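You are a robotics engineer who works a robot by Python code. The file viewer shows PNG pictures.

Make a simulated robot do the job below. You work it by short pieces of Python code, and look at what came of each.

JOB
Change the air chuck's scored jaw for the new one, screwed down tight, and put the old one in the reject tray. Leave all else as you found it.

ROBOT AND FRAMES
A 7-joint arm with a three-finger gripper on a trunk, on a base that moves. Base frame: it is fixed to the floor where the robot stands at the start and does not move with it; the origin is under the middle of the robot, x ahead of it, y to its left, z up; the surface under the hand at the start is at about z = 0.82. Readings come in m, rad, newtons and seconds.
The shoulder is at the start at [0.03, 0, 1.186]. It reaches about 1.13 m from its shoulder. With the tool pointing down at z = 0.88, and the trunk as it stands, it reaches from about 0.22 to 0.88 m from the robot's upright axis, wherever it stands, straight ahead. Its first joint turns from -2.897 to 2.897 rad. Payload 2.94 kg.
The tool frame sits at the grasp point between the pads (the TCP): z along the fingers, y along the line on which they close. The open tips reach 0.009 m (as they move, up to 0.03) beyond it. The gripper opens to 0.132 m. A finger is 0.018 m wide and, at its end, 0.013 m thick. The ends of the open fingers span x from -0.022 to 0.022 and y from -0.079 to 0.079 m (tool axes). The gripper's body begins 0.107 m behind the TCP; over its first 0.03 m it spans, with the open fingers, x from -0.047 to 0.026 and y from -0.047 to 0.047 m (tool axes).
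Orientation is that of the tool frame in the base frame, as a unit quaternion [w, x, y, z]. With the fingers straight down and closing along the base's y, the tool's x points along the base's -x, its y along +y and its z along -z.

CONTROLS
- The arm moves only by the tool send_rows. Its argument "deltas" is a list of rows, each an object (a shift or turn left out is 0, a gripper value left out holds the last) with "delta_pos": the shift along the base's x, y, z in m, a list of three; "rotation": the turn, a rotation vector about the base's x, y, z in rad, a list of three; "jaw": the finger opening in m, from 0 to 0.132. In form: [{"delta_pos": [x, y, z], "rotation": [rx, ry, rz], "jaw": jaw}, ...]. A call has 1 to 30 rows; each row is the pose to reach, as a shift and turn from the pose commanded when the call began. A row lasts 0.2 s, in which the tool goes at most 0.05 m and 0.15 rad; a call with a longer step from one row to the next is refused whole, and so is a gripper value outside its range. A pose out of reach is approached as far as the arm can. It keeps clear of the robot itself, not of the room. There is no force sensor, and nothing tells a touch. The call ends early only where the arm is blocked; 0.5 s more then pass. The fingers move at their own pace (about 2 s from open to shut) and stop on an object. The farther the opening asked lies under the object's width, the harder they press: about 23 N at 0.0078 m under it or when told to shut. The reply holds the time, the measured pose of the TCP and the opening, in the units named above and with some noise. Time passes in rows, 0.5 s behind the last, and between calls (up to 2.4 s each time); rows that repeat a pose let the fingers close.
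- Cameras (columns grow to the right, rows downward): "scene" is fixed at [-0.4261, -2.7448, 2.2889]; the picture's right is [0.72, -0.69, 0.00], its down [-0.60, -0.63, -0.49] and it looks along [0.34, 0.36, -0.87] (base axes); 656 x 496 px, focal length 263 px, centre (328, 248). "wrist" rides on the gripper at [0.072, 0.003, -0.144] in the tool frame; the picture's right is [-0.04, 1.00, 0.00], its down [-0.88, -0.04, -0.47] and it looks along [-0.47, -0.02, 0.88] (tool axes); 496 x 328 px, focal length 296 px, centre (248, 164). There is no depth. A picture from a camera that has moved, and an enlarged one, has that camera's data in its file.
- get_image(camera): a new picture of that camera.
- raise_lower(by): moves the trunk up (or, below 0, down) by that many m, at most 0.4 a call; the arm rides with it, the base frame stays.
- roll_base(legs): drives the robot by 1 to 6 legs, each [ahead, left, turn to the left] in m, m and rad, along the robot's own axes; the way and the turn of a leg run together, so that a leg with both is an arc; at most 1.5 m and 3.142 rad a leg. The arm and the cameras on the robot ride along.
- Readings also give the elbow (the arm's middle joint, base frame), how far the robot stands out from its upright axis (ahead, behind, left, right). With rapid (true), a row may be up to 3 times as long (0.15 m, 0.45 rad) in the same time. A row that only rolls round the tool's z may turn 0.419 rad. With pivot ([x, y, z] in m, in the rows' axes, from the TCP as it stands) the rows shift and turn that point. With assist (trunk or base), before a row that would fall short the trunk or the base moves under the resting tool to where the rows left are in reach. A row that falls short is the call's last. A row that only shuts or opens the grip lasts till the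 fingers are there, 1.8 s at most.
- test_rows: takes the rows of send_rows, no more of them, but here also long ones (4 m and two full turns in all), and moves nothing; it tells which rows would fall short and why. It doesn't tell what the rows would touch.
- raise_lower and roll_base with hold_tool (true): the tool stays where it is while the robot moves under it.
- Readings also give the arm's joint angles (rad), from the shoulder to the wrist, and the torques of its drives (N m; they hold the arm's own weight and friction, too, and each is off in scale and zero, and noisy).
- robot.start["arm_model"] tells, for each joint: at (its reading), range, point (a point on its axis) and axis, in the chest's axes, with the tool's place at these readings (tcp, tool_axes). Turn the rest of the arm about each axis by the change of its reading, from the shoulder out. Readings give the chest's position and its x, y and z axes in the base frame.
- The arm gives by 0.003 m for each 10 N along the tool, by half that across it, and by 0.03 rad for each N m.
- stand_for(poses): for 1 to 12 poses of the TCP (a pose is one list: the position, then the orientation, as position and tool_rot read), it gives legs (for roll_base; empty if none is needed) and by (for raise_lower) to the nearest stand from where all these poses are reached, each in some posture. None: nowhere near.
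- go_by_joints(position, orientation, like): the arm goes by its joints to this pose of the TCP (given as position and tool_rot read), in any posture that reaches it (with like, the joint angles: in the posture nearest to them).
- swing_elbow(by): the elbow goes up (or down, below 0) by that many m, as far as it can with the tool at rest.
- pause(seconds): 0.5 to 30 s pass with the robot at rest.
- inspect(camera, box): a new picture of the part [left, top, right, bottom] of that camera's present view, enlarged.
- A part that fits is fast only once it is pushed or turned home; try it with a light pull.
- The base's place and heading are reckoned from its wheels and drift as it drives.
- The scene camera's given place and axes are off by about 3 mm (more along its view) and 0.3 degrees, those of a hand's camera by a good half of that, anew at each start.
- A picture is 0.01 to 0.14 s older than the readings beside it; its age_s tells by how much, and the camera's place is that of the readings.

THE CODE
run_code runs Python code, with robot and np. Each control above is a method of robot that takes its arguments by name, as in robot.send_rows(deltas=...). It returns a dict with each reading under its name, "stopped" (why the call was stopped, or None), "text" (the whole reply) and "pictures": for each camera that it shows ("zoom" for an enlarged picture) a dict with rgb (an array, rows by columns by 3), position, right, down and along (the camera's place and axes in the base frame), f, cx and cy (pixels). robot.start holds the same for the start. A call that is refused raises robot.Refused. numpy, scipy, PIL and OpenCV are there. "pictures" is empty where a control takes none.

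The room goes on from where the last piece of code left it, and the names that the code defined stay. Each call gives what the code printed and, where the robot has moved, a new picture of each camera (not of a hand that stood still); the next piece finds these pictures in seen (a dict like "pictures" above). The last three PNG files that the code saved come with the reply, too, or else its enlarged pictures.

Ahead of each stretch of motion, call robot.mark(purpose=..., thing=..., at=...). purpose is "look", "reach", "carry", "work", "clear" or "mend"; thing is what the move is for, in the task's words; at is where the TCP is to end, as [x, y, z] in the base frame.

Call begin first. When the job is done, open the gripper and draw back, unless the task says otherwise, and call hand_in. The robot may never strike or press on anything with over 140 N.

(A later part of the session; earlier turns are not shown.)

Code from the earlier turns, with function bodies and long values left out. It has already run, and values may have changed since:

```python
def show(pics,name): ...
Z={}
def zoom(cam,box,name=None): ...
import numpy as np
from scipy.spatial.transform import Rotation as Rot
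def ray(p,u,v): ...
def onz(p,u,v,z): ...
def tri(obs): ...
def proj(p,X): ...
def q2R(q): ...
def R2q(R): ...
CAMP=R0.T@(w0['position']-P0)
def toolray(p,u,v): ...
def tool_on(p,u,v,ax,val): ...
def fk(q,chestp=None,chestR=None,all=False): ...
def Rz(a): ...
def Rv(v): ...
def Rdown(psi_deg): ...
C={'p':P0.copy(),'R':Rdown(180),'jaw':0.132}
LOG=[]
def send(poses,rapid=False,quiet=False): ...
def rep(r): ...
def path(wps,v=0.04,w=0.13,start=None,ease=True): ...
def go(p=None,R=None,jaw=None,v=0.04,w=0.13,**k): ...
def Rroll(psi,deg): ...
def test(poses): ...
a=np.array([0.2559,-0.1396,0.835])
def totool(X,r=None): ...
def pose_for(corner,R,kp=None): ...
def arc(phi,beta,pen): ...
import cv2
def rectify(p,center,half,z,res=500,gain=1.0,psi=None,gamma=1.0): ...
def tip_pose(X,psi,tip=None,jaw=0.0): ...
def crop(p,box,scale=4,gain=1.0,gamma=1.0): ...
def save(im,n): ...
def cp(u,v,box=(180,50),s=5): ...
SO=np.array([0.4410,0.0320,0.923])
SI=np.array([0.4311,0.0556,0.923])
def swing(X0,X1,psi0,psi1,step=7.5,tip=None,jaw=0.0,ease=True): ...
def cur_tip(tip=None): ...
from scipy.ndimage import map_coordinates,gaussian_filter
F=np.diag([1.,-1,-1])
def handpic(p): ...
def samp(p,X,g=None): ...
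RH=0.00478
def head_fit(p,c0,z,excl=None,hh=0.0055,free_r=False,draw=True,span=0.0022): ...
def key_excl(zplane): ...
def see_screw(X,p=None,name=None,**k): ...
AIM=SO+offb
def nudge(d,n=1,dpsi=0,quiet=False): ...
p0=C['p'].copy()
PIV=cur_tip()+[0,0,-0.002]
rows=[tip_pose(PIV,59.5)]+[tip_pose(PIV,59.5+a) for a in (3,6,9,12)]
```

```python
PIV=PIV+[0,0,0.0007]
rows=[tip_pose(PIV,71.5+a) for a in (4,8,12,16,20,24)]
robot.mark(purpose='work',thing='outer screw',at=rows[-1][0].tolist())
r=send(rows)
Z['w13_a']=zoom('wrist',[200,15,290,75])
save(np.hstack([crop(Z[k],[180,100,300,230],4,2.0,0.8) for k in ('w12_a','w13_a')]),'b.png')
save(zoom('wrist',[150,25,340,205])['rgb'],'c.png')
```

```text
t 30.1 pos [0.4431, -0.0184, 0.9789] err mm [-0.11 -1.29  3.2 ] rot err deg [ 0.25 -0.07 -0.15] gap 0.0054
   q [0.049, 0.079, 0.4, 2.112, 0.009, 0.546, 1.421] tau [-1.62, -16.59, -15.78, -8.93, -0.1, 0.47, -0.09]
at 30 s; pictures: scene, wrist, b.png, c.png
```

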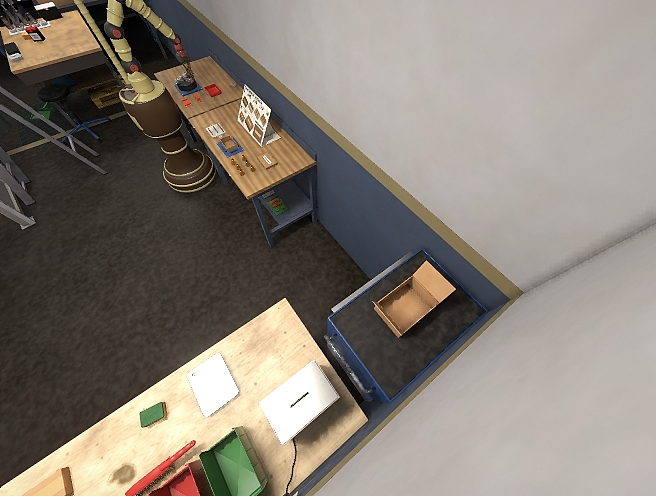

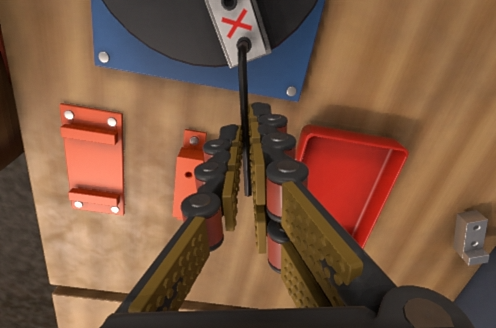

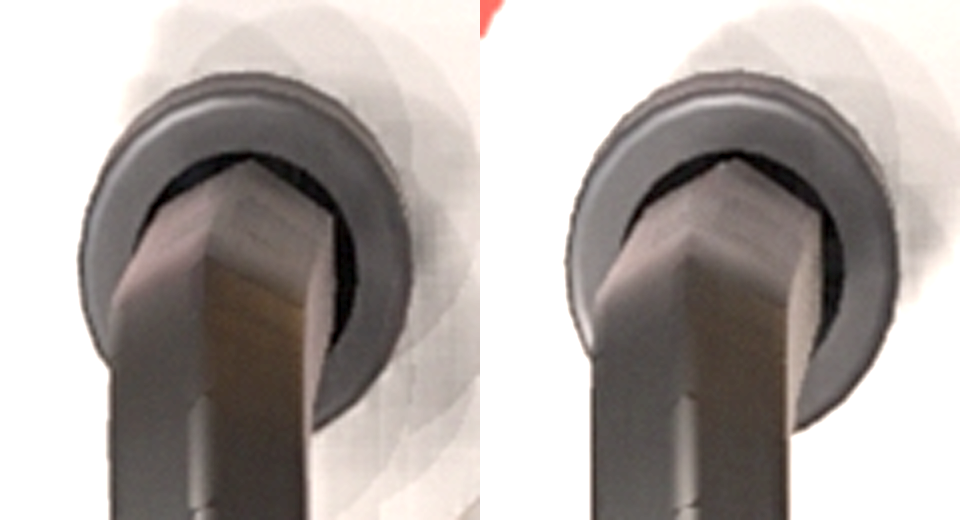

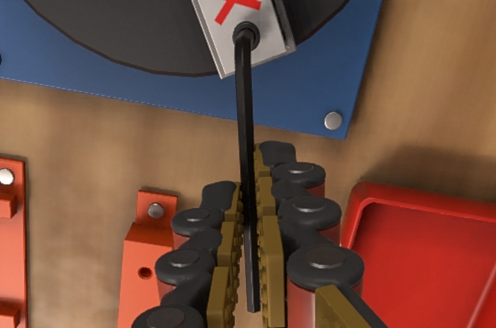

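```python
rows=swing(PIV,PIV+[0,0,0.0008],95.5,215,7)
robot.mark(purpose='work',thing='outer screw',at=rows[-1][0].tolist())
r=send(rows);PIV=cur_tip()
Z['w14_a']=zoom('wrist',[200,15,290,75])
save(np.hstack([crop(Z[k],[180,100,300,230],4,2.0,0.8) for k in ('w13_a','w14_a')]),'b.png')
save(zoom('scene',[178,67,202,85])['rgb'],'c.png')
```

```text
t 34.4 pos [0.4817, 0.062, 0.9793] err mm [0.43 1.92 2.8 ] rot err deg [ 0.03 -0.47  0.02] gap 0.0046
   q [-0.133, 0.145, 0.403, 2.005, 0.002, 0.576, -0.482] tau [-1.0, -17.76, -15.41, -6.97, -0.47, 1.32, -0.02]
at 34 s; pictures: scene, wrist, b.png, c.png
```

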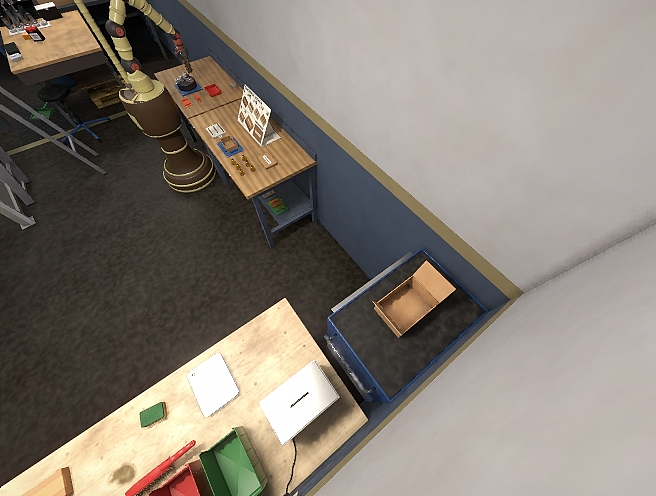

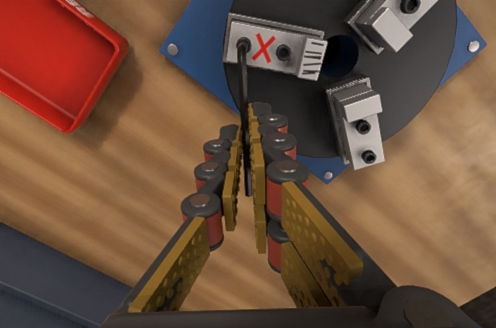

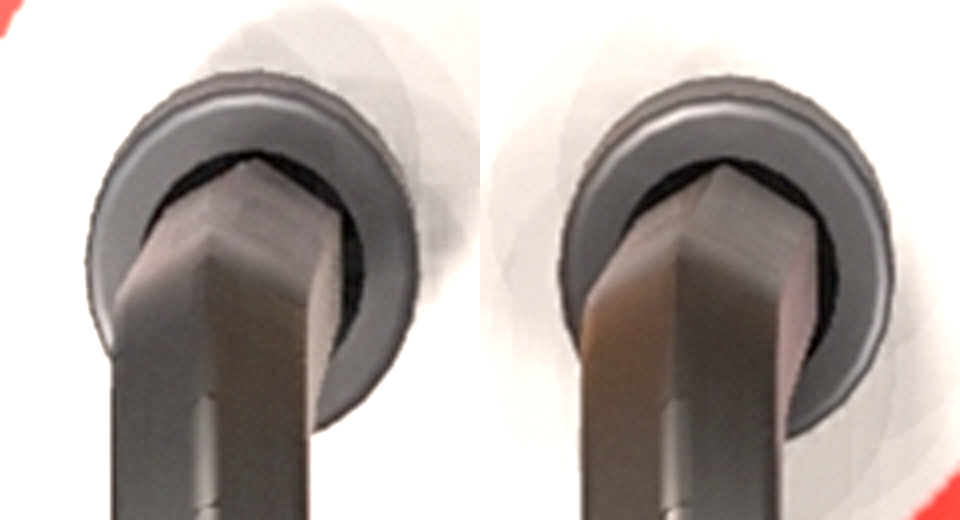

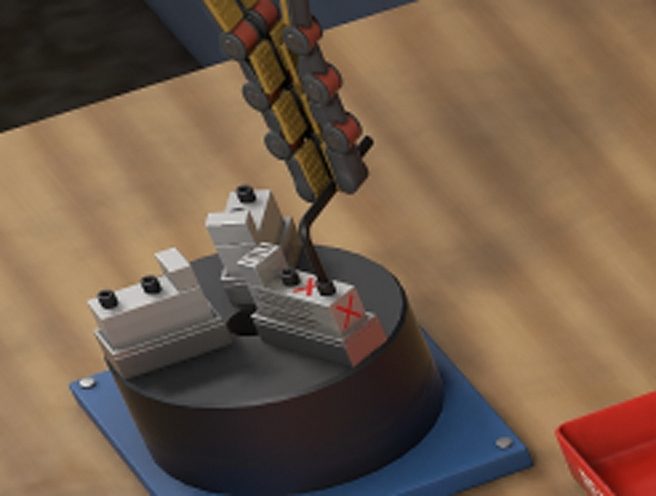

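```python
DEL=np.array([0.0007,0.0002,0])     # camera-to-tool correction
TIP=np.array([0.0502,0.0007,0.0585])
SOc=np.array([0.4404,0.0332])
def tp(xy,z,psi,jaw=0.0): return tip_pose([xy[0],xy[1],z],psi,TIP+DEL,jaw)
def sw(xy0,z0,xy1,z1,a,b,step=7.5,ease=True): return swing(np.r_[xy0[:2],z0],np.r_[xy1[:2],z1],a,b,step,TIP+DEL,ease=ease)
z0=cur_tip()[2];print(z0)
rows=sw(SOc,z0+0.0003,SOc,z0+0.0012,215,342,7)
robot.mark(purpose='work',thing='outer screw',at=rows[-1][0].tolist())
r=send(rows)
Z['w15_a']=zoom('wrist',[200,15,290,75])
z1=z0+0.0012
rows=[tp(SOc,z1+0.002,340),tp(SOc,z1+0.006,340),tp(SOc,z1+0.012,340)]+sw(SOc,z1+0.012,SOc+[0.004,-0.008],z1+0.016,340,200,8.2)
robot.mark(purpose='reach',thing='outer screw',at=tp(SOc,z1+0.008,39)[0].tolist())
r=send(rows)
Z['w16_a']=zoom('wrist',[200,15,290,75]);Z['w16_c']=zoom('wrist',[235,0,335,66])
save(np.hstack([crop(Z[k],[180,100,300,230],4,2.0,0.8) for k in ('w14_a','w15_a')]),'b.png')
save(crop(Z['w16_a'],[0,0,496,328],2,1.5,0.8),'a.png')
save(zoom('scene',[178,67,202,85])['rgb'],'c.png')
```

```text
0.9180000000000003
t 38.7 pos [0.3916, 0.049, 0.9787] err mm [-0.67 -0.78  1.  ] rot err deg [-0.11  0.02 -0.19] gap 0.0053
   q [-0.138, -0.033, 0.463, 2.204, -0.003, 0.503, -2.683] tau [-1.15, -14.5, -15.91, -8.74, 0.02, 0.47, 0.02]
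t 43.6 pos [0.4932, 0.0426, 0.9947] err mm [0.66 0.84 1.  ] rot err deg [-0.15  0.21  0.17] gap 0.0047
   q [-0.091, 0.127, 0.421, 1.953, -0.003, 0.642, -0.26] tau [-1.32, -20.15, -19.05, -10.83, -0.13, -0.14, 0.1]
at 44 s; pictures: scene, wrist, b.png, a.png, c.png
```

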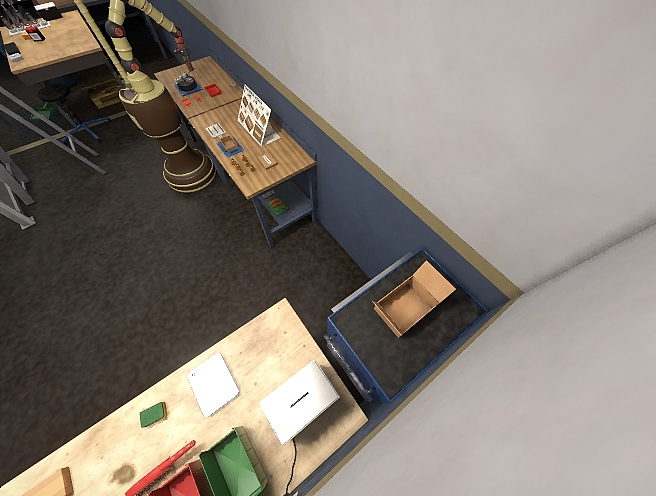

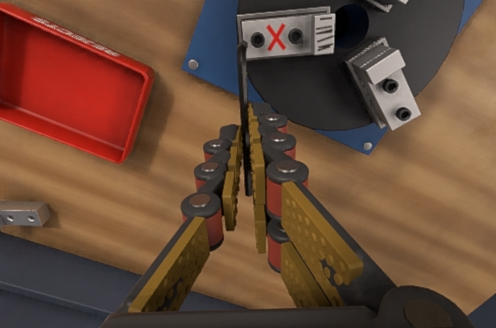

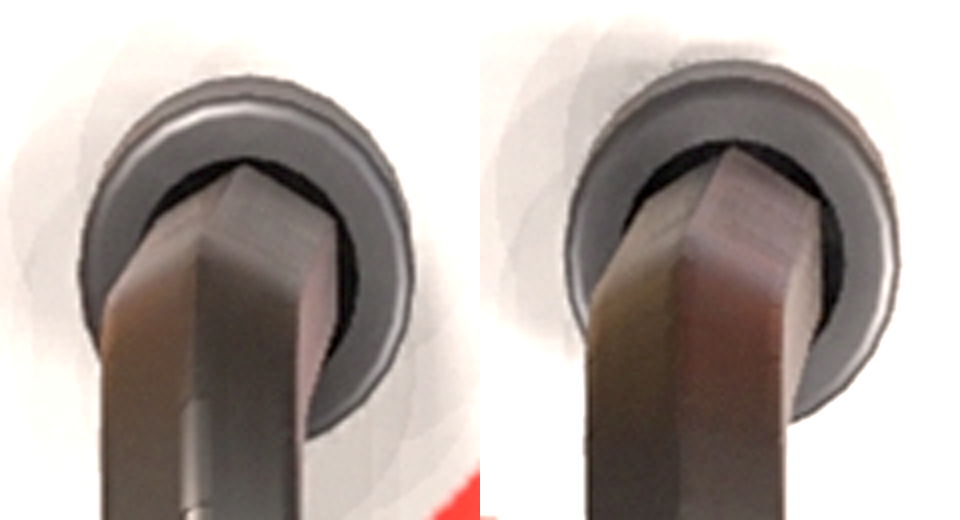

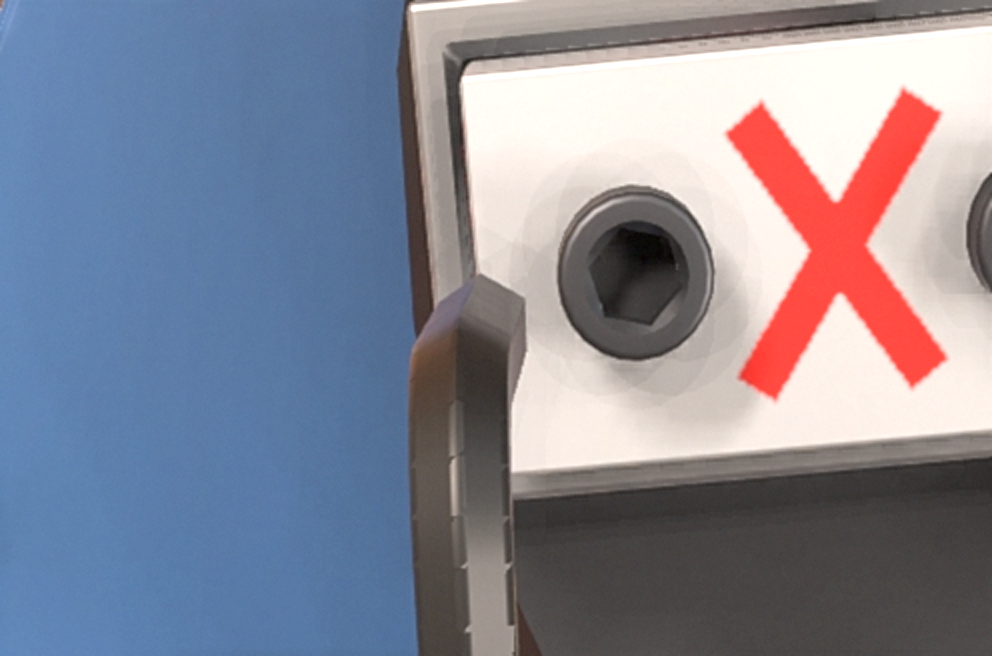

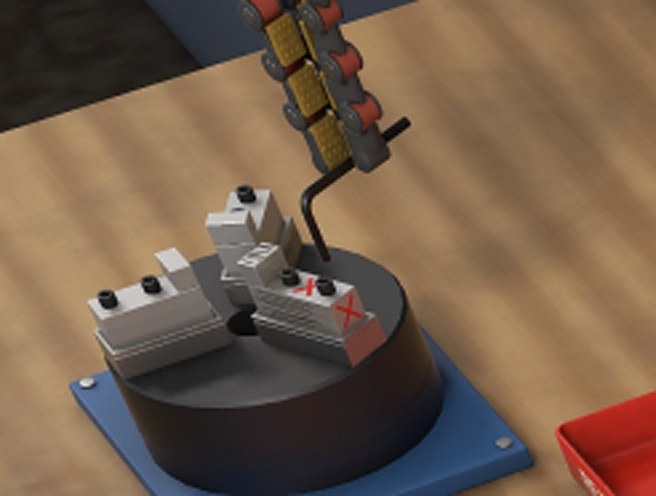

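```python
def hex_angle(p,c,z):
    im=rectify(p,c,0.004,z,160).astype(float).mean(2);g=gaussian_filter(np.log(im+10),1.5)
    gy,gx=np.gradient(g);ax_=-gy;ay_=-gx   # base x, y gradients
    t=(np.arange(160)+.5)/160*8-4;rr=np.hypot(t[:,None],t[None,:]);m=(rr>2.3)&(rr<2.95)
    s=(np.hypot(ax_,ay_)**1.5*np.exp(6j*np.arctan2(ay_,ax_)))[m].sum()
    return (np.degrees(np.angle(s))/6+30)%60
for k,X in (('w7_c',SO),('w7_c',SI),('w16_c',SO),('w16_c',SI)):
    c,info,_=head_fit(Z[k],X,0.923,free_r=True);print(k,c,info,hex_angle(Z[k],c,0.923))
SB=[178,67,202,85]
def head_px(p,uv,h=16):
    g=p['rgb'].astype(float).max(2)[uv[1]-h:uv[1]+h,uv[0]-h:uv[0]+h];w=np.clip(75-g,0,None)
    yy,xx=np.mgrid[0:2*h,0:2*h];return np.array([(w*xx).sum(),(w*yy).sum()])/w.sum()+[uv[0]-h,uv[1]-h]
s=zoom('scene',SB,'s16')
print(head_px(Z['s8'],(326,286)),head_px(s,(326,286)),head_px(Z['s8'],(150,284)),head_px(s,(150,284)),'px per mm up',proj(s,SO+[0,0,0.001])-proj(s,SO))
A=tool_on(Z['w16_a'],240,137,2,0.0585);B=tool_on(Z['w16_a'],262.5,149.5,2,0.0585);Cc=tool_on(Z['w16_a'],263,174,2,0.0585);print((A+Cc-B)*1e3)
```

```text
w7_c [0.4413 0.0319] {'n': 90, 'inl': 87, 'r': np.float64(4.775)} 58.60185203848718
w7_c [0.4313 0.0558] {'n': 79, 'inl': 77, 'r': np.float64(4.806)} 58.50127399360542
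w16_c [0.4411 0.032 ] {'n': 90, 'inl': 90, 'r': np.float64(4.795)} 36.38209274541498
w16_c [0.4312 0.0559] {'n': 81, 'inl': 78, 'r': np.float64(4.795)} 57.020567223874934
[325.797  283.2157] [325.5209 282.2213] [151.6216 285.7894] [151.6147 285.799 ] px per mm up [-0.7741 -1.7908]
[50.5405  0.7659 58.5   ]
at 44 s; pictures: 114_zoom.png
```

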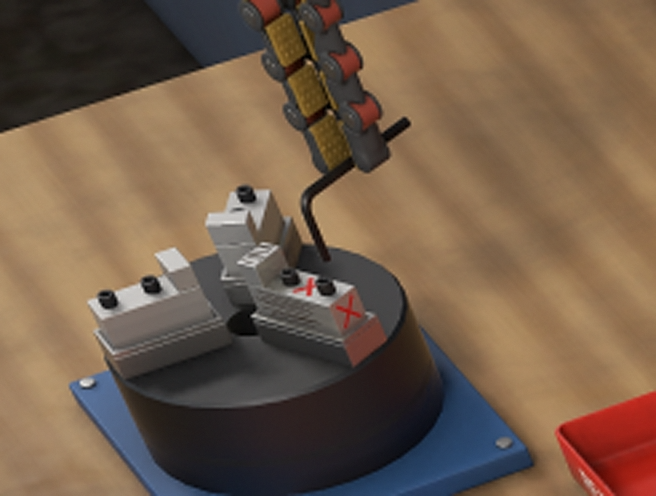

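```python
TIP=np.array([0.05054,0.00077,0.0585])
ZT={'o':0.9238,'i':0.923}       # top of the heads
ZB=0.0015                       # the arm stays about this much high on the way down
def hover_rows(xy,zt,psi,h=0.002): return [tp(xy,zt+h+0.004-ZB,psi),tp(xy,zt+h+0.0015-ZB,psi),tp(xy,zt+h-ZB,psi)]
t0=cur_tip(TIP+DEL)
rows=sw(t0,t0[2],SOc,ZT['o']+0.009,200,38,8.2)+hover_rows(SOc,ZT['o'],38)
r=send(rows)
def look(xy,zt):
    p=zoom('wrist',[200,15,290,75]);Z['last']=p
    offb,im=see_screw(np.r_[xy,zt],p)
    save(np.hstack([im,cv2.resize(crop(p,[180,100,300,220],4,2.0,0.8),(400,400))]),'a.png');return offb
offb=look(SOc,ZT['o'])
```

```text
t 48.7 pos [0.4004, 0.0035, 0.9844] err mm [0.97 1.08 1.6 ] rot err deg [-0.25  0.03 -0.08] gap 0.0052
   q [-0.007, -0.052, 0.501, 2.168, -0.007, 0.524, 2.494] tau [-1.92, -14.82, -16.85, -9.41, -0.13, -0.07, 0.08]
offset hand mm [-0.02  0.24] base mm [-0.16  0.18] {'n': 62, 'inl': 54, 'r': 4.78} screw by readings [0.4368 0.0337 0.9238]
at 49 s; pictures: scene, wrist, a.png
```

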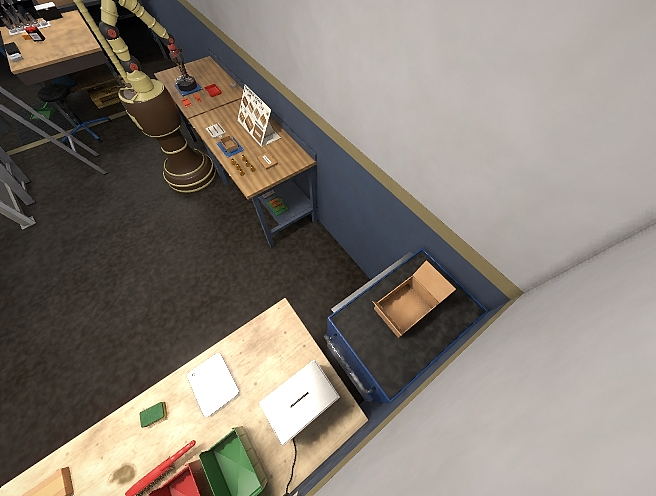

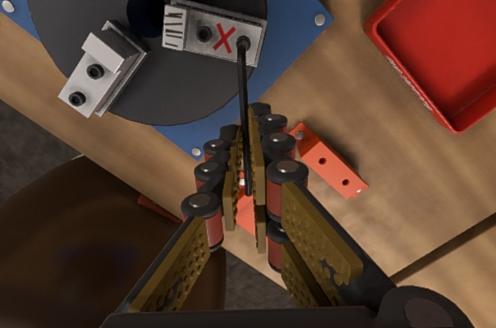

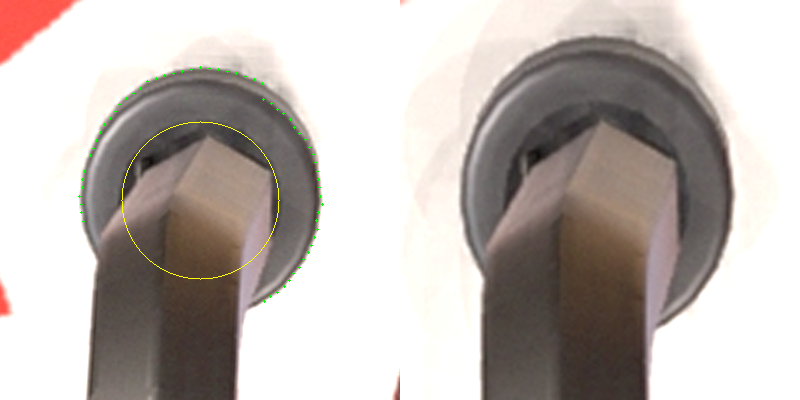

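```python
def seat(xy,zt,psi,offb):
    a=np.array(xy)+offb[:2]*0.8
    zs=zt-0.0035-ZB
    r=send([tp(a,zt-ZB,psi),tp(a,zt-0.002-ZB,psi),tp(a,zs,psi)])
    depth=zt+TIP[2]-r['position'][2];print('depth mm',round(depth*1e3,1));return zs,depth
robot.mark(purpose='work',thing='outer screw',at=tp(SOc,ZT['o']-0.004,342)[0].tolist())
zs,d=seat(SOc,ZT['o'],38,offb)
offb=look(SOc,ZT['o'])
```

```text
t 49.5 pos [0.3984, 0.0031, 0.9811] err mm [-0.89  0.54  3.8 ] rot err deg [-0.22 -0.07 -0.08] gap 0.0047
   q [-0.009, -0.047, 0.506, 2.169, -0.007, 0.51, 2.494] tau [-1.65, -14.06, -16.44, -8.81, -0.21, 0.29, 0.05]
depth mm 1.2
offset hand mm [-0.11 -0.36] base mm [ 0.13 -0.35] {'n': 55, 'inl': 48, 'r': 4.78} screw by readings [0.4375 0.0338 0.9238]
at 49 s; pictures: scene, wrist, a.png
```

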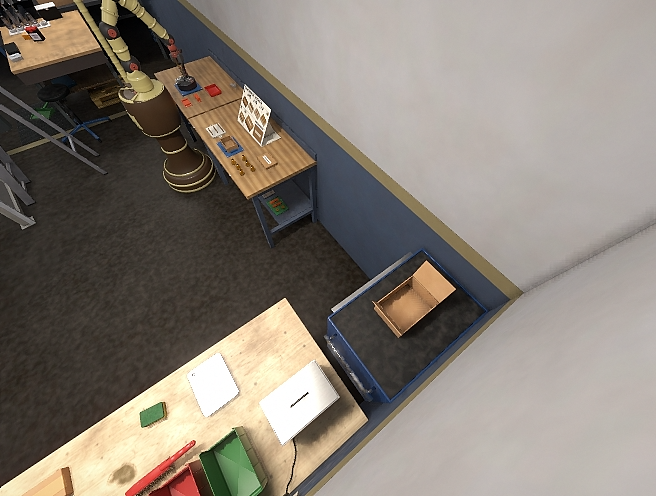

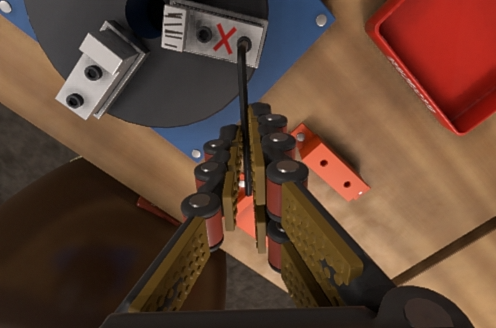

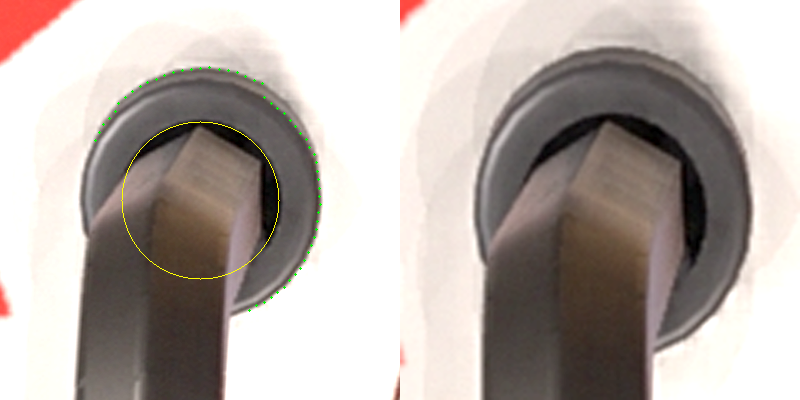

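```python
def depth_by_size(p):
    zh=-0.056;c,info,_=head_fit(handpic(p),(F@TIP)[:2],zh,key_excl(zh),free_r=True,draw=False)
    hp=(F@CAMP)[2];D=(hp-zh)*RH*1e3/info['r'];return round((TIP[2]-(D-hp))*1e3,1),info['inl'],np.round(c*1e3,2)
for k in ('w8_a','w9_a','w10_a','w11_a','w12_a','w13_a','w14_a','w15_a','last'): print(k,depth_by_size(Z[k]))
for i in range(3): print(depth_by_size(zoom('wrist',[213,22,273,77])))
```

```text
w8_a (np.float64(-10.3), 45, array([50.33, -0.7 ]))
w9_a (np.float64(-5.9), 51, array([50.26, -1.42]))
w10_a (np.float64(-3.5), 50, array([49.87, -1.57]))
w11_a (np.float64(-36.8), 27, array([50.59, -1.38]))
w12_a (np.float64(1.8), 51, array([50.18, -0.87]))
w13_a (np.float64(1.3), 53, array([50.21, -1.06]))
w14_a (np.float64(3.1), 52, array([50.04, -0.9 ]))
w15_a (np.float64(2.2), 46, array([50.48, -1.11]))
last (np.float64(1.7), 48, array([50.56, -1.14]))
(np.float64(2.0), 47, array([50.56, -1.15]))
(np.float64(2.0), 48, array([50.55, -1.14]))
(np.float64(2.2), 46, array([50.55, -1.14]))
at 49 s; pictures: 121_zoom.png, 122_zoom.png, 123_zoom.png
```

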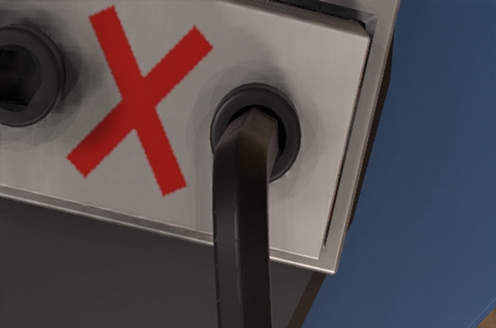

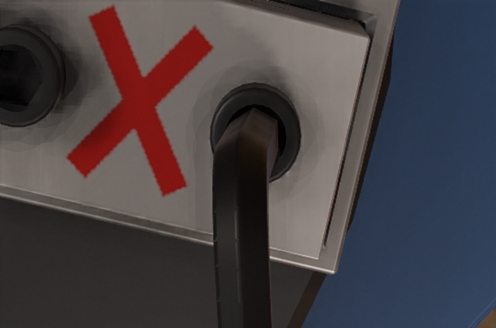

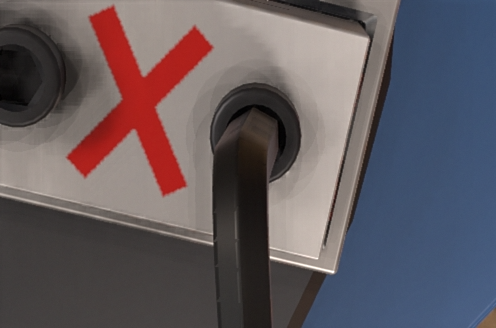

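```python
def stroke_out(xy,zs,a=38,b=342):
    rise=0.001*(b-a)/360
    rows=sw(xy,zs+0.001,xy,zs+0.001+rise,a,b,7.5)
    return rows,zs+0.001+rise
def lift_rows(xy,z,psi,ztop):
    return [tp(xy,z+0.002,psi),tp(xy,z+0.006,psi),tp(xy,(z+0.006+ztop)/2,psi),tp(xy,ztop,psi)]
def roll_rows(p,a,b,jaw=0.0,step=23.0):
    n=int(np.ceil(abs(b-a)/step))+1;w=np.ones(n);w[0]=w[-1]=0.5;s=np.cumsum(w)/w.sum()
    return [(np.array(p).copy(),Rdown(a+f*(b-a)),jaw) for f in s]
def back_rows(xy,z,a,xy2,zt2,b,ztop=None):
    ztop=ztop or max(0.939,max(ZT.values())+0.010)
    rows=lift_rows(xy,z,a,ztop)
    rows+=roll_rows(rows[-1][0],a,b)
    rows+=path([tp(xy2,ztop-0.001,b)],v=0.018,start=rows[-1])
    return rows+hover_rows(xy2,zt2,b)
rows,z1=stroke_out(SOc,zs)
r=send(rows);print(depth_by_size(zoom('wrist',[213,22,273,77])))
ZT['o']+=0.00083
robot.mark(purpose='reach',thing='outer screw',at=tp(SOc,ZT['o'],38)[0].tolist())
rows=back_rows(SOc,z1,340,SOc,ZT['o'],38);print(len(rows))
r=send(rows)
offb=look(SOc,ZT['o'])
s=zoom('scene',SB,'s_o2');save(np.hstack([crop(Z[k],[270,250,370,320],5) for k in ('s8','s16','s_o2')]),'b.png')
```

```text
t 58.6 pos [0.3928, 0.0497, 0.9817] err mm [ 0.83 -0.26  2.56] rot err deg [0.05 0.34 0.05] gap 0.0049
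   q [-0.134, -0.072, 0.538, 2.154, 0.007, 0.522, -2.697] tau [-1.57, -14.44, -18.43, -10.46, -0.11, -0.46, -0.03]
(np.float64(-2.8), 14, array([49.44, -0.09]))
26
t 64.0 pos [0.3989, 0.0023, 0.9863] err mm [-0.53 -0.12  2.67] rot err deg [-0.07  0.22  0.28] gap 0.0049
   q [-0.007, -0.082, 0.555, 2.138, -0.003, 0.529, 2.484] tau [-0.98, -14.04, -17.7, -10.04, -0.03, 0.06, -0.03]
offset hand mm [ 0.35 -1.38] base mm [ 1.12 -0.87] {'n': 61, 'inl': 52, 'r': 4.78} screw by readings [0.4371 0.0339 0.9246]
at 64 s; pictures: scene, wrist, a.png, b.png
```

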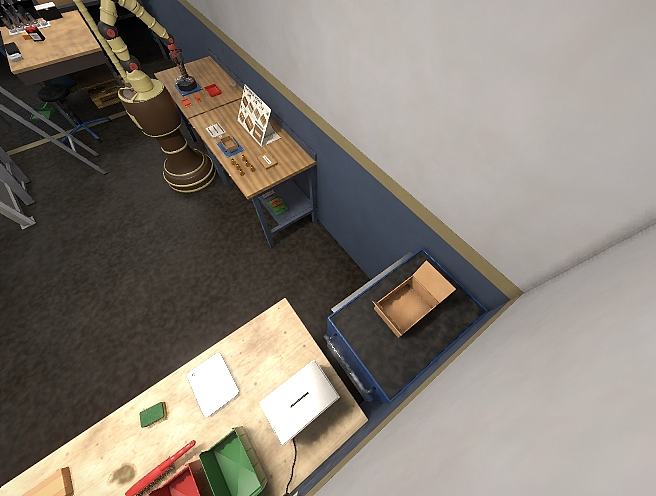

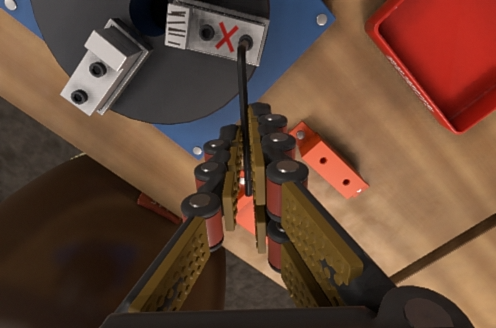

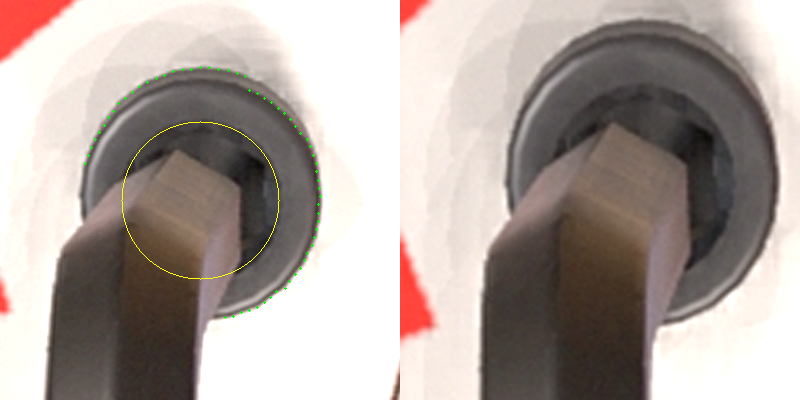

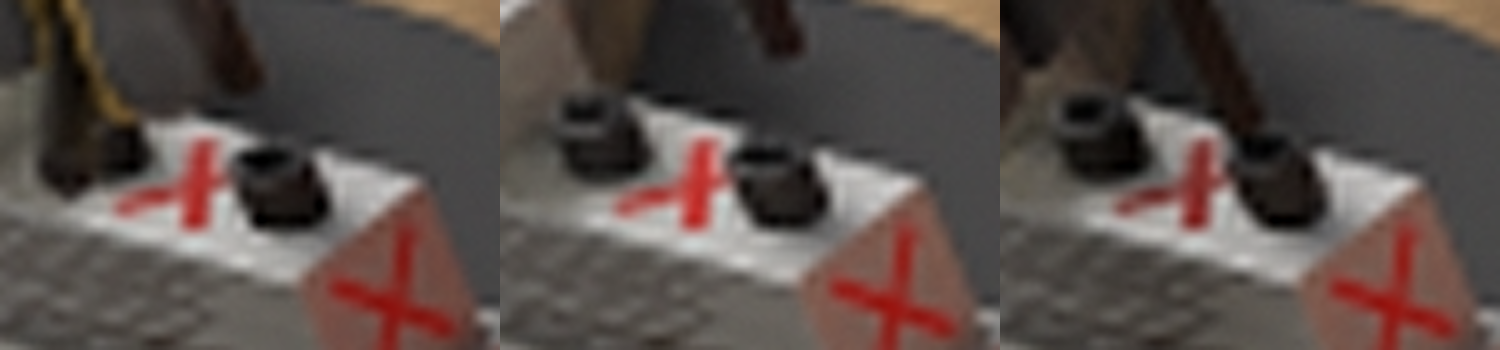

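```python
def shift(d,n=1):
    return send([(C['p']+np.array(d)*(i+1)/n,C['R'],C['jaw']) for i in range(n)],quiet=True)
def align(xy,zt,offb=None,tol=0.0005,maxit=3):
    for it in range(maxit+1):
        if offb is None: offb=look(cur_tip(TIP+DEL)[:2],zt)
        if np.linalg.norm(offb[:2])<tol: return cur_tip(TIP+DEL)[:2],offb
        if it==maxit or np.linalg.norm(offb[:2])>0.004: raise RuntimeError('not aligned')
        shift(np.r_[offb[:2]*0.85,0]);offb=None
robot.mark(purpose='reach',thing='outer screw',at=tp(SOc,ZT['o']-0.004,38)[0].tolist())
a,offb=align(SOc,ZT['o'],offb)
zs,d=seat(a,ZT['o'],38,offb)
offb=look(a,ZT['o']);print(depth_by_size(Z['last']),a)
```

```text
offset hand mm [0.92 0.29] base mm [0.55 0.8 ] {'n': 65, 'inl': 55, 'r': 4.78} screw by readings [0.4369 0.0335 0.9246]
offset hand mm [-0.75  0.22] base mm [-0.73 -0.29] {'n': 60, 'inl': 50, 'r': 4.78} screw by readings [0.4377 0.0338 0.9246]
offset hand mm [-0.55  0.31] base mm [-0.62 -0.1 ] {'n': 62, 'inl': 50, 'r': 4.78} screw by readings [0.4377 0.0338 0.9246]
Traceback (most recent call last):
  File "code42", line 10, in <module>
    a,offb=align(SOc,ZT['o'],offb)
           ~~~~~^^^^^^^^^^^^^^^^^^
  File "code42", line 7, in align
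    if it==maxit or np.linalg.norm(offb[:2])>0.004: raise RuntimeError('not aligned')
                                                    ^^^^^^^^^^^^^^^^^^^^^^^^^^^^^^^^^
RuntimeError: not aligned
at 66 s; pictures: scene, wrist, a.png
```

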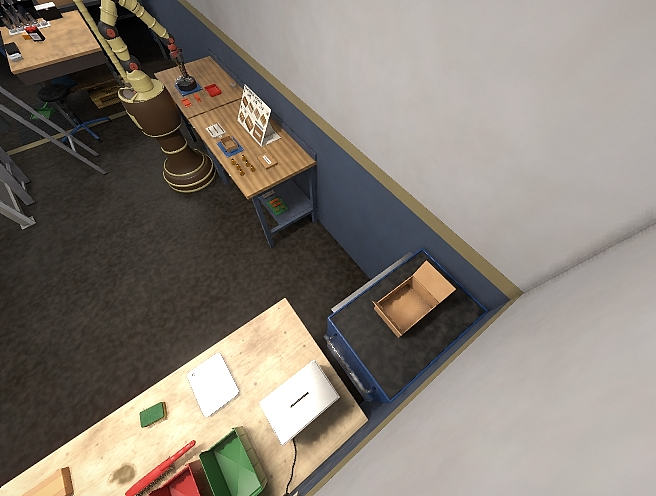

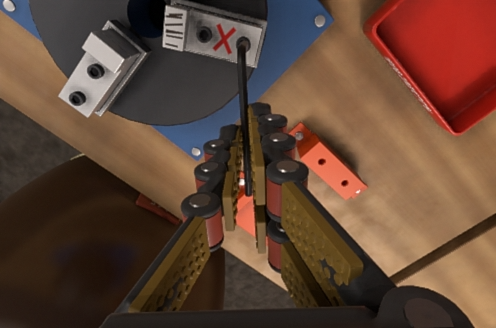

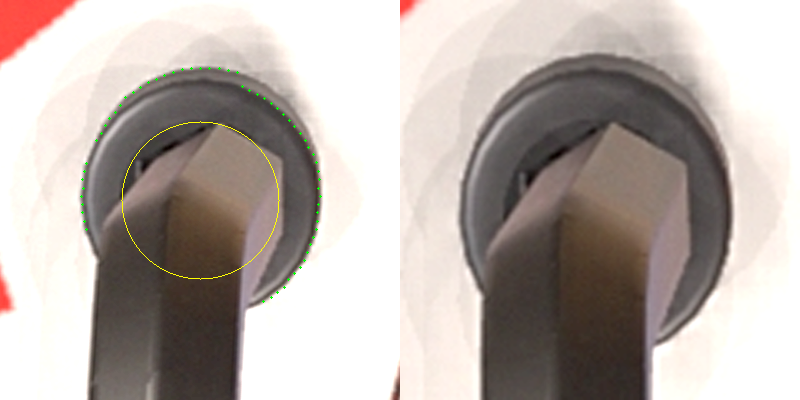

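```python
for cp_,cR,r in LOG[-14:]:
    print(r['time_s'],np.round(cp_*1e3,2),np.round((np.array(r['position'])-cp_)*1e3,2),np.round(np.degrees(Rot.from_matrix(q2R(r['tool_rot'])@cR.T).as_rotvec()),2),r['joint angles'],r['chest position'],r['joint torques'][:4])
print(C['r']['text'])
```

```text
26.9 [413.34  -9.66 977.  ] [0.06 1.46 2.1 ] [-0.2  -0.11 -0.17] [0.024, 0.021, 0.405, 2.19, -0.002, 0.518, 2.082] [0.0041, 0.0015, 1.1749] [-1.84, -16.21, -15.87, -8.34]
28.4 [422.7  -14.23 975.  ] [ 0.5  -1.57  3.4 ] [ 0.25  0.04 -0.05] [0.044, 0.044, 0.403, 2.162, 0.012, 0.529, 1.841] [0.0038, 0.0013, 1.1749] [-2.58, -15.11, -14.91, -8.46]
30.1 [443.21 -17.11 975.7 ] [-0.11 -1.29  3.2 ] [ 0.25 -0.07 -0.15] [0.049, 0.079, 0.4, 2.112, 0.009, 0.546, 1.421] [0.0047, 0.001, 1.1752] [-1.62, -16.59, -15.78, -8.93]
34.4 [481.27  60.08 976.5 ] [0.43 1.92 2.8 ] [ 0.03 -0.47  0.02] [-0.133, 0.145, 0.403, 2.005, 0.002, 0.576, -0.482] [0.0051, 0.002, 1.1787] [-1.0, -17.76, -15.41, -6.97]
38.7 [392.27  49.78 977.7 ] [-0.67 -0.78  1.  ] [-0.11  0.02 -0.19] [-0.138, -0.033, 0.463, 2.204, -0.003, 0.503, -2.683] [0.0044, 0.0017, 1.1794] [-1.15, -14.5, -15.91, -8.74]
43.6 [492.54  41.76 993.7 ] [0.66 0.84 1.  ] [-0.15  0.21  0.17] [-0.091, 0.127, 0.421, 1.953, -0.003, 0.642, -0.26] [0.0041, 0.0021, 1.1796] [-1.32, -20.15, -19.05, -10.83]
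48.7 [399.43   2.42 982.8 ] [0.97 1.08 1.6 ] [-0.25  0.03 -0.08] [-0.007, -0.052, 0.501, 2.168, -0.007, 0.524, 2.494] [0.0033, 0.0009, 1.1833] [-1.92, -14.82, -16.85, -9.41]
49.5 [399.29   2.56 977.3 ] [-0.89  0.54  3.8 ] [-0.22 -0.07 -0.08] [-0.009, -0.047, 0.506, 2.169, -0.007, 0.51, 2.494] [0.0034, 0.0009, 1.1833] [-1.65, -14.06, -16.44, -8.81]
55.8 [453.1   82.85 978.91] [-2.    1.75 -0.61] [-0.36 -0.28  0.36] [-0.199, 0.056, 0.506, 2.011, -0.012, 0.564, -1.136] [0.0038, 0.0009, 1.1833] [-2.22, -18.29, -19.45, -11.33]
58.6 [391.97  49.96 979.14] [ 0.83 -0.26  2.56] [0.05 0.34 0.05] [-0.134, -0.072, 0.538, 2.154, 0.007, 0.522, -2.697] [0.003, 0.0011, 1.1833] [-1.57, -14.44, -18.43, -10.46]
64.0 [399.43   2.42 983.63] [-0.53 -0.12  2.67] [-0.07  0.22  0.28] [-0.007, -0.082, 0.555, 2.138, -0.003, 0.529, 2.484] [0.0032, 0.001, 1.1872] [-0.98, -14.04, -17.7, -10.04]
64.7 [400.38   1.68 983.63] [-1.68 -1.18  1.87] [-0.18  0.18  0.17] [-0.003, -0.08, 0.555, 2.136, -0.002, 0.531, 2.48] [0.0033, 0.0008, 1.1872] [-1.32, -13.78, -17.12, -9.77]
65.4 [400.84   2.35 983.63] [-1.14 -1.15  0.97] [-0.18  0.18  0.28] [-0.005, -0.077, 0.555, 2.133, -0.003, 0.531, 2.482] [0.0034, 0.001, 1.1872] [-0.92, -14.61, -17.23, -9.43]
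65.6 [400.22   2.11 983.63] [-0.62 -1.11  0.97] [-0.04  0.11  0.17] [-0.005, -0.079, 0.555, 2.133, -0.003, 0.531, 2.482] [0.0034, 0.0008, 1.1872] [-1.54, -14.91, -16.71, -9.73]
time_s: 65.6
position: [0.3996, 0.001, 0.9846]
tool_rot: [0.0, 0.945, 0.327, -0.001]
finger_gap: 0.0049
joint angles: [-0.005, -0.079, 0.555, 2.133, -0.003, 0.531, 2.482]
joint torques: [-1.54, -14.91, -16.71, -9.73, -0.16, -0.05, 0.06]
elbow: [0.1538, 0.0014, 1.5903]
joints allow a turn about the tool's z of: [0.524, -5.411]
trunk travel left (down, up): [-0.248, 0.292]
robot x, y, heading: [-0.0011, -0.0043, -0.003]
stands out: [0.484, 0.27, 0.271, 0.27]
chest position: [0.0034, 0.0008, 1.1872]
chest axes: [[1.0, 0.0, -0.003], [0.0, 1.0, -0.0009], [0.003, 0.0009, 1.0]]
at 66 s; pictures: none, as the robot has not moved
```

```python
offb=look(cur_tip(TIP+DEL)[:2],ZT['o'])
print(cur_tip(TIP+DEL))
```

```text
offset hand mm [-0.54  0.3 ] base mm [-0.61 -0.1 ] {'n': 62, 'inl': 51, 'r': 4.78} screw by readings [0.4377 0.0338 0.9246]
[0.4412 0.0329 0.9251]
at 66 s; pictures: a.png
```

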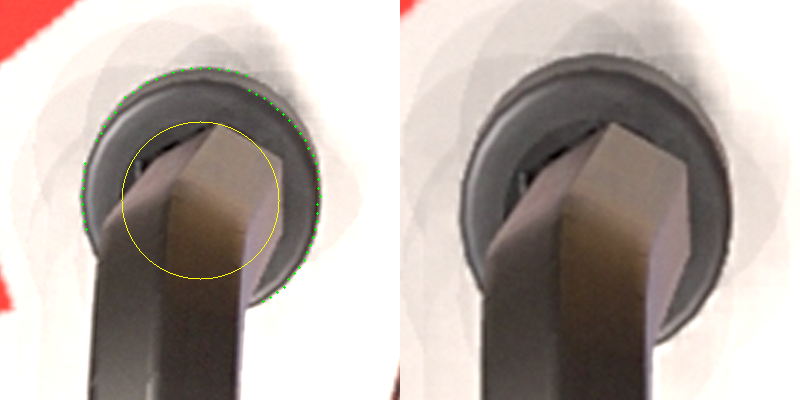

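```python
a=cur_tip(TIP+DEL)[:2]
zs,d=seat(a,ZT['o'],38,offb*0.5)
offb=look(a,ZT['o']);print(depth_by_size(Z['last']),a)
```

```text
t 66.5 pos [0.3992, 0.0025, 0.9789] err mm [-0.78  0.43  0.77] rot err deg [-0.04  0.11  0.17] gap 0.0049
   q [-0.007, -0.07, 0.564, 2.133, -0.002, 0.515, 2.482] tau [-1.11, -13.97, -16.48, -9.11, 0.07, -0.38, -0.06]
depth mm 4.2
offset hand mm [-0.11 -0.39] base mm [ 0.15 -0.38] {'n': 54, 'inl': 44, 'r': 4.78} screw by readings [0.437  0.0337 0.9246]
(np.float64(3.6), 44, array([50.24, -1.14])) [0.4412 0.0329]
at 67 s; pictures: scene, wrist, a.png
```

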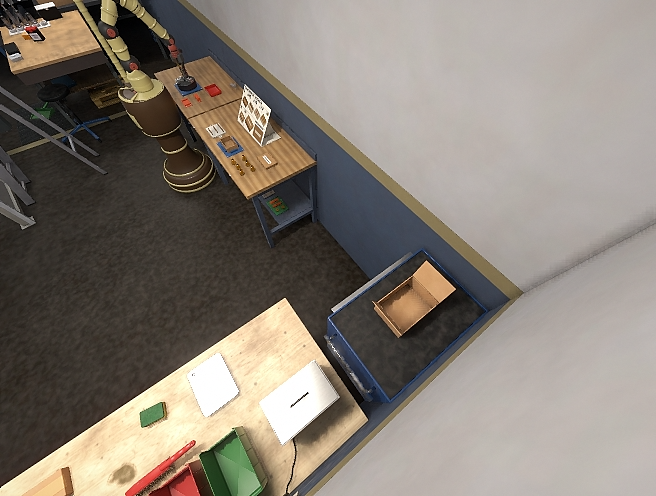

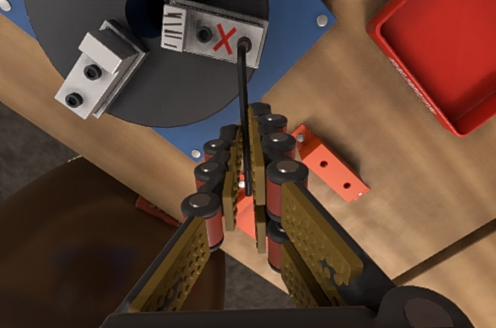

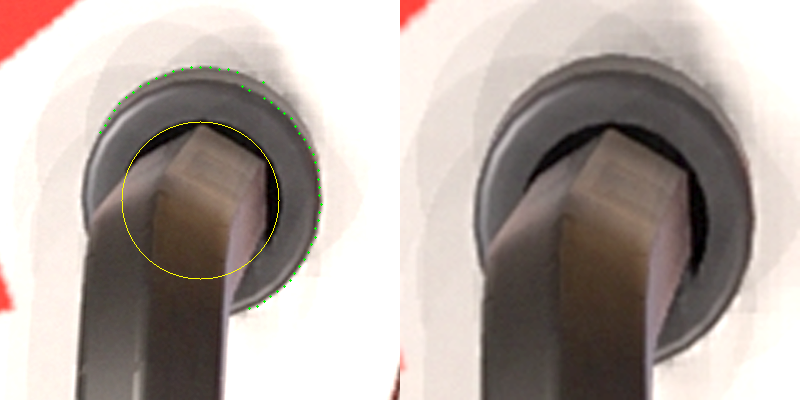

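```python
TIP=np.array([0.0505,0.0010,0.0585])
def stroke_out(xy,zs,a=38,b=342):
    rise=0.001*(b-a)/360
    return sw(xy,zs+0.0005,xy,zs+0.0005+rise,a,b,8.2),zs+0.0005+rise
def cycle_out(key,xy,zs,thing,a=38,b=342,nxt=None):
    rows,z1=stroke_out(xy,zs,a,b)
    robot.mark(purpose='work',thing=thing,at=rows[-1][0].tolist())
    r=send(rows);Z['end']=zoom('wrist',[200,15,290,75])
    ZT[key]+=0.001*(b-a-4)/360
    robot.mark(purpose='reach',thing=thing,at=tp(xy,ZT[key]-0.004,b-304)[0].tolist())
    r=send(back_rows(xy,z1,b-2,xy,ZT[key],b-304))
    return look(xy,ZT[key])
SOc=np.array([0.4407,0.0331])
offb=cycle_out('o',SOc,zs,'outer screw')
s=zoom('scene',SB,'s_o3');save(np.hstack([crop(Z[k],[270,250,370,320],5) for k in ('s16','s_o2','s_o3')]),'b.png')
save(crop(Z['end'],[180,100,300,220],4,2.0,0.8),'c.png')
```

```text
t 75.0 pos [0.3929, 0.0495, 0.9809] err mm [ 0.52 -0.56  1.43] rot err deg [ 0.11 -0.02 -0.19] gap 0.0051
   q [-0.138, -0.096, 0.586, 2.129, 0.0, 0.52, -2.688] tau [-1.49, -13.11, -16.71, -9.42, -0.23, -0.04, -0.04]
t 80.5 pos [0.3978, 0.002, 0.9851] err mm [-1.82 -0.52  0.64] rot err deg [-0.11 -0.04  0.17] gap 0.0051
   q [-0.003, -0.098, 0.595, 2.117, 0.0, 0.525, 2.48] tau [-1.31, -14.45, -17.45, -9.87, -0.03, -0.08, -0.03]
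offset hand mm [ 0.72 -0.12] base mm [0.65 0.35] {'n': 59, 'inl': 49, 'r': 4.78} screw by readings [0.4377 0.0326 0.9255]
at 81 s; pictures: scene, wrist, a.png, b.png, c.png
```

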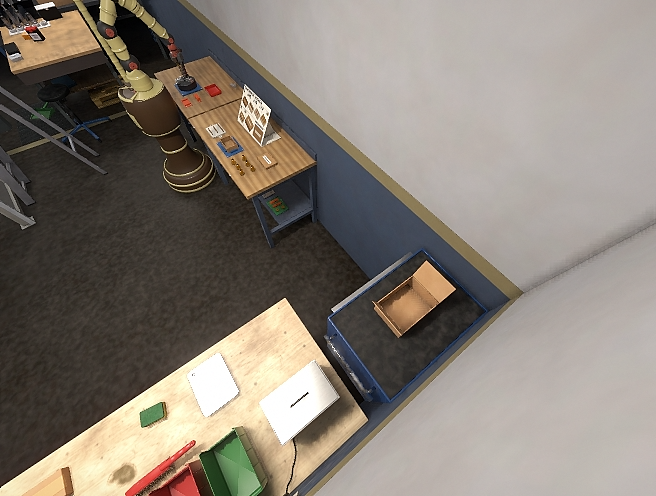

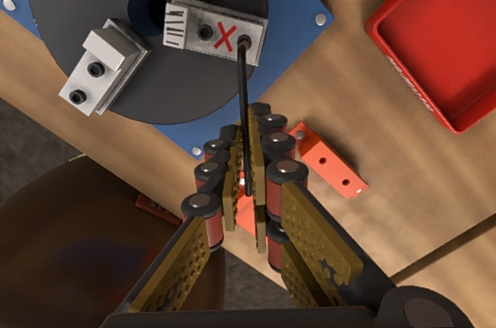

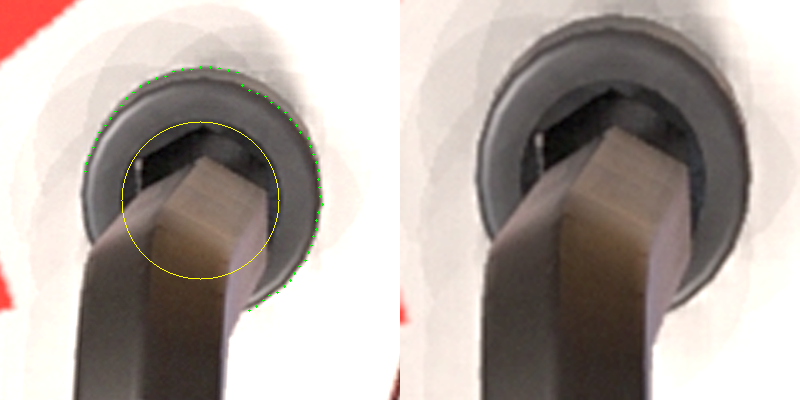

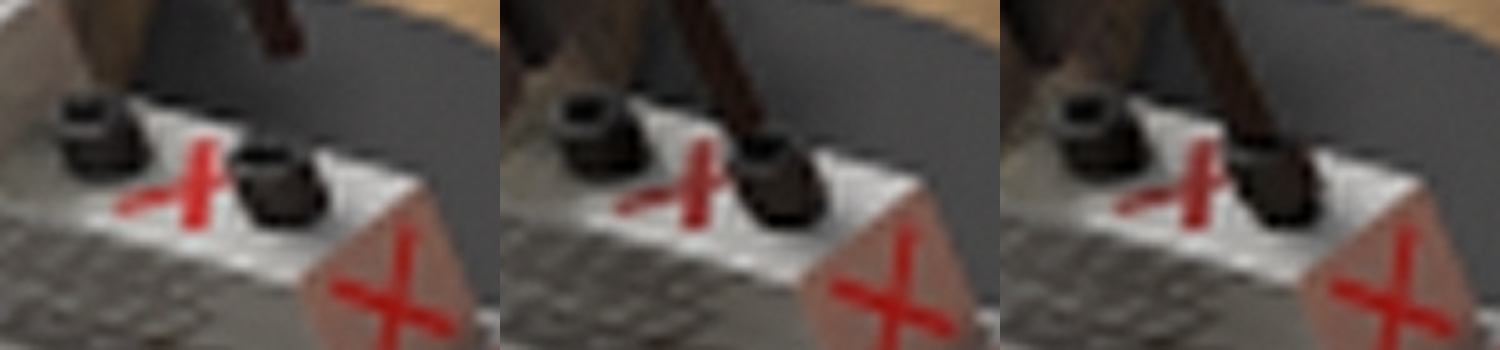

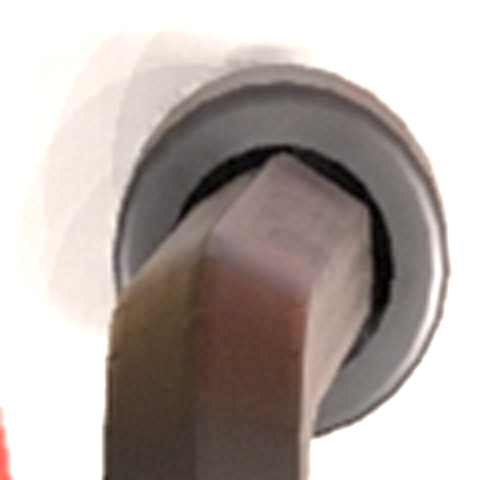

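```python
ZJ=0.9175
def jaw_reg(p,ref,heads,r=None):
    """register the jaw's top in picture p to ref; return camera place and head rays in the jaw's frame"""
    hp=handpic(p);zh=-0.0585-0.002-0.008;hw=0.024;N=480;c0=(F@TIP)[:2]+ref['c']
    im=rectify(hp,c0,hw,zh,N).astype('f4')
    g=np.log(im[...,1]+25);g=cv2.GaussianBlur(g,(0,0),1.2)-cv2.GaussianBlur(g,(0,0),6)
    if 'g' not in ref:
        ref['g']=g;red=(im[...,0]>1.6*im[...,1]+10).astype('u1');ref['m']=cv2.dilate(red,np.ones((17,17),'u1'));W=np.eye(2,3,dtype='f4')
    else:
        red=(im[...,0]>1.6*im[...,1]+10);yy,xx=np.nonzero(red);y0,x0=np.nonzero(ref['m'])
        W=np.array([[1,0,x0.mean()-xx.mean()],[0,1,y0.mean()-yy.mean()]],'f4')
        cc,W=cv2.findTransformECC(g,ref['g'],W,cv2.MOTION_AFFINE,(3,200,1e-7),ref['m'],1)
    def tojaw(X):
        u=(hw-(X[1]-c0[1]))/hw*N/2-.5;v=(hw-(X[0]-c0[0]))/hw*N/2-.5
        q=W@np.array([u,v,1]);return np.array([-q[1],-q[0]])*hw*2/N*1e3
    z2=-0.0605;c,info,_=head_fit(hp,(F@TIP)[:2]+heads,z2,key_excl(z2),draw=False,free_r=True)
    cam=hp['position'];cj=cam[:2]+(c-cam[:2])*(cam[2]-zh)/(cam[2]-z2)
    sc=np.sqrt(abs(np.linalg.det(W[:,:2])))
    return tojaw(cj),tojaw(cam),info['r']*sc,sc
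REFO={'c':np.array([0,0.008])}
HOV={'o':[Z['last']]}
print(jaw_reg(Z['last'],REFO,np.zeros(2)))
for i in range(2): print(jaw_reg(zoom('wrist',[200,15,290,75]),REFO,np.zeros(2)))
def engage(key,xy,psi,offb,thing):
    robot.mark(purpose='reach',thing=thing,at=tp(xy,ZT[key]-0.004,psi)[0].tolist())
    a=cur_tip(TIP+DEL)[:2]+offb[:2]*0.9;zt=ZT[key];zs=zt-0.0035-ZB
    rows=([tp(a,zt+0.0015-ZB,psi)] if np.linalg.norm(offb[:2])>0.0004 else [])+[tp(a,zt-ZB,psi),tp(a,zt-0.002-ZB,psi),tp(a,zs,psi)]
    r=send(rows);o=look(a,zt);d=depth_by_size(Z['last'])
    print('depth by reading',round((zt+TIP[2]-r['position'][2])*1e3,1),'by size',d)
    return zs,o,d[0]
zs,o,d=engage('o',SOc,38,offb,'outer screw')
```

```text
(array([-24.1687, -31.9453]), array([ -1.5358, -35.0785]), np.float64(4.798), np.float32(1.0))
Traceback (most recent call last):
  File "code47", line 23, in <module>
    for i in range(2): print(jaw_reg(zoom('wrist',[200,15,290,75]),REFO,np.zeros(2)))
                             ~~~~~~~^^^^^^^^^^^^^^^^^^^^^^^^^^^^^^^^^^^^^^^^^^^^^^^^
  File "code47", line 12, in jaw_reg
    cc,W=cv2.findTransformECC(g,ref['g'],W,cv2.MOTION_AFFINE,(3,200,1e-7),ref['m'],1)
         ~~~~~~~~~~~~~~~~~~~~^^^^^^^^^^^^^^^^^^^^^^^^^^^^^^^^^^^^^^^^^^^^^^^^^^^^^^^^
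cv2.error: OpenCV(4.12.0) /io/opencv/modules/video/src/ecc.cpp:589: error: (-7:Iterations do not converge) The algorithm stopped before its convergence. The correlation is going to be minimized. Images may be uncorrelated or non-overlapped in function 'findTransformECC'
at 81 s; pictures: 149_zoom.png
```

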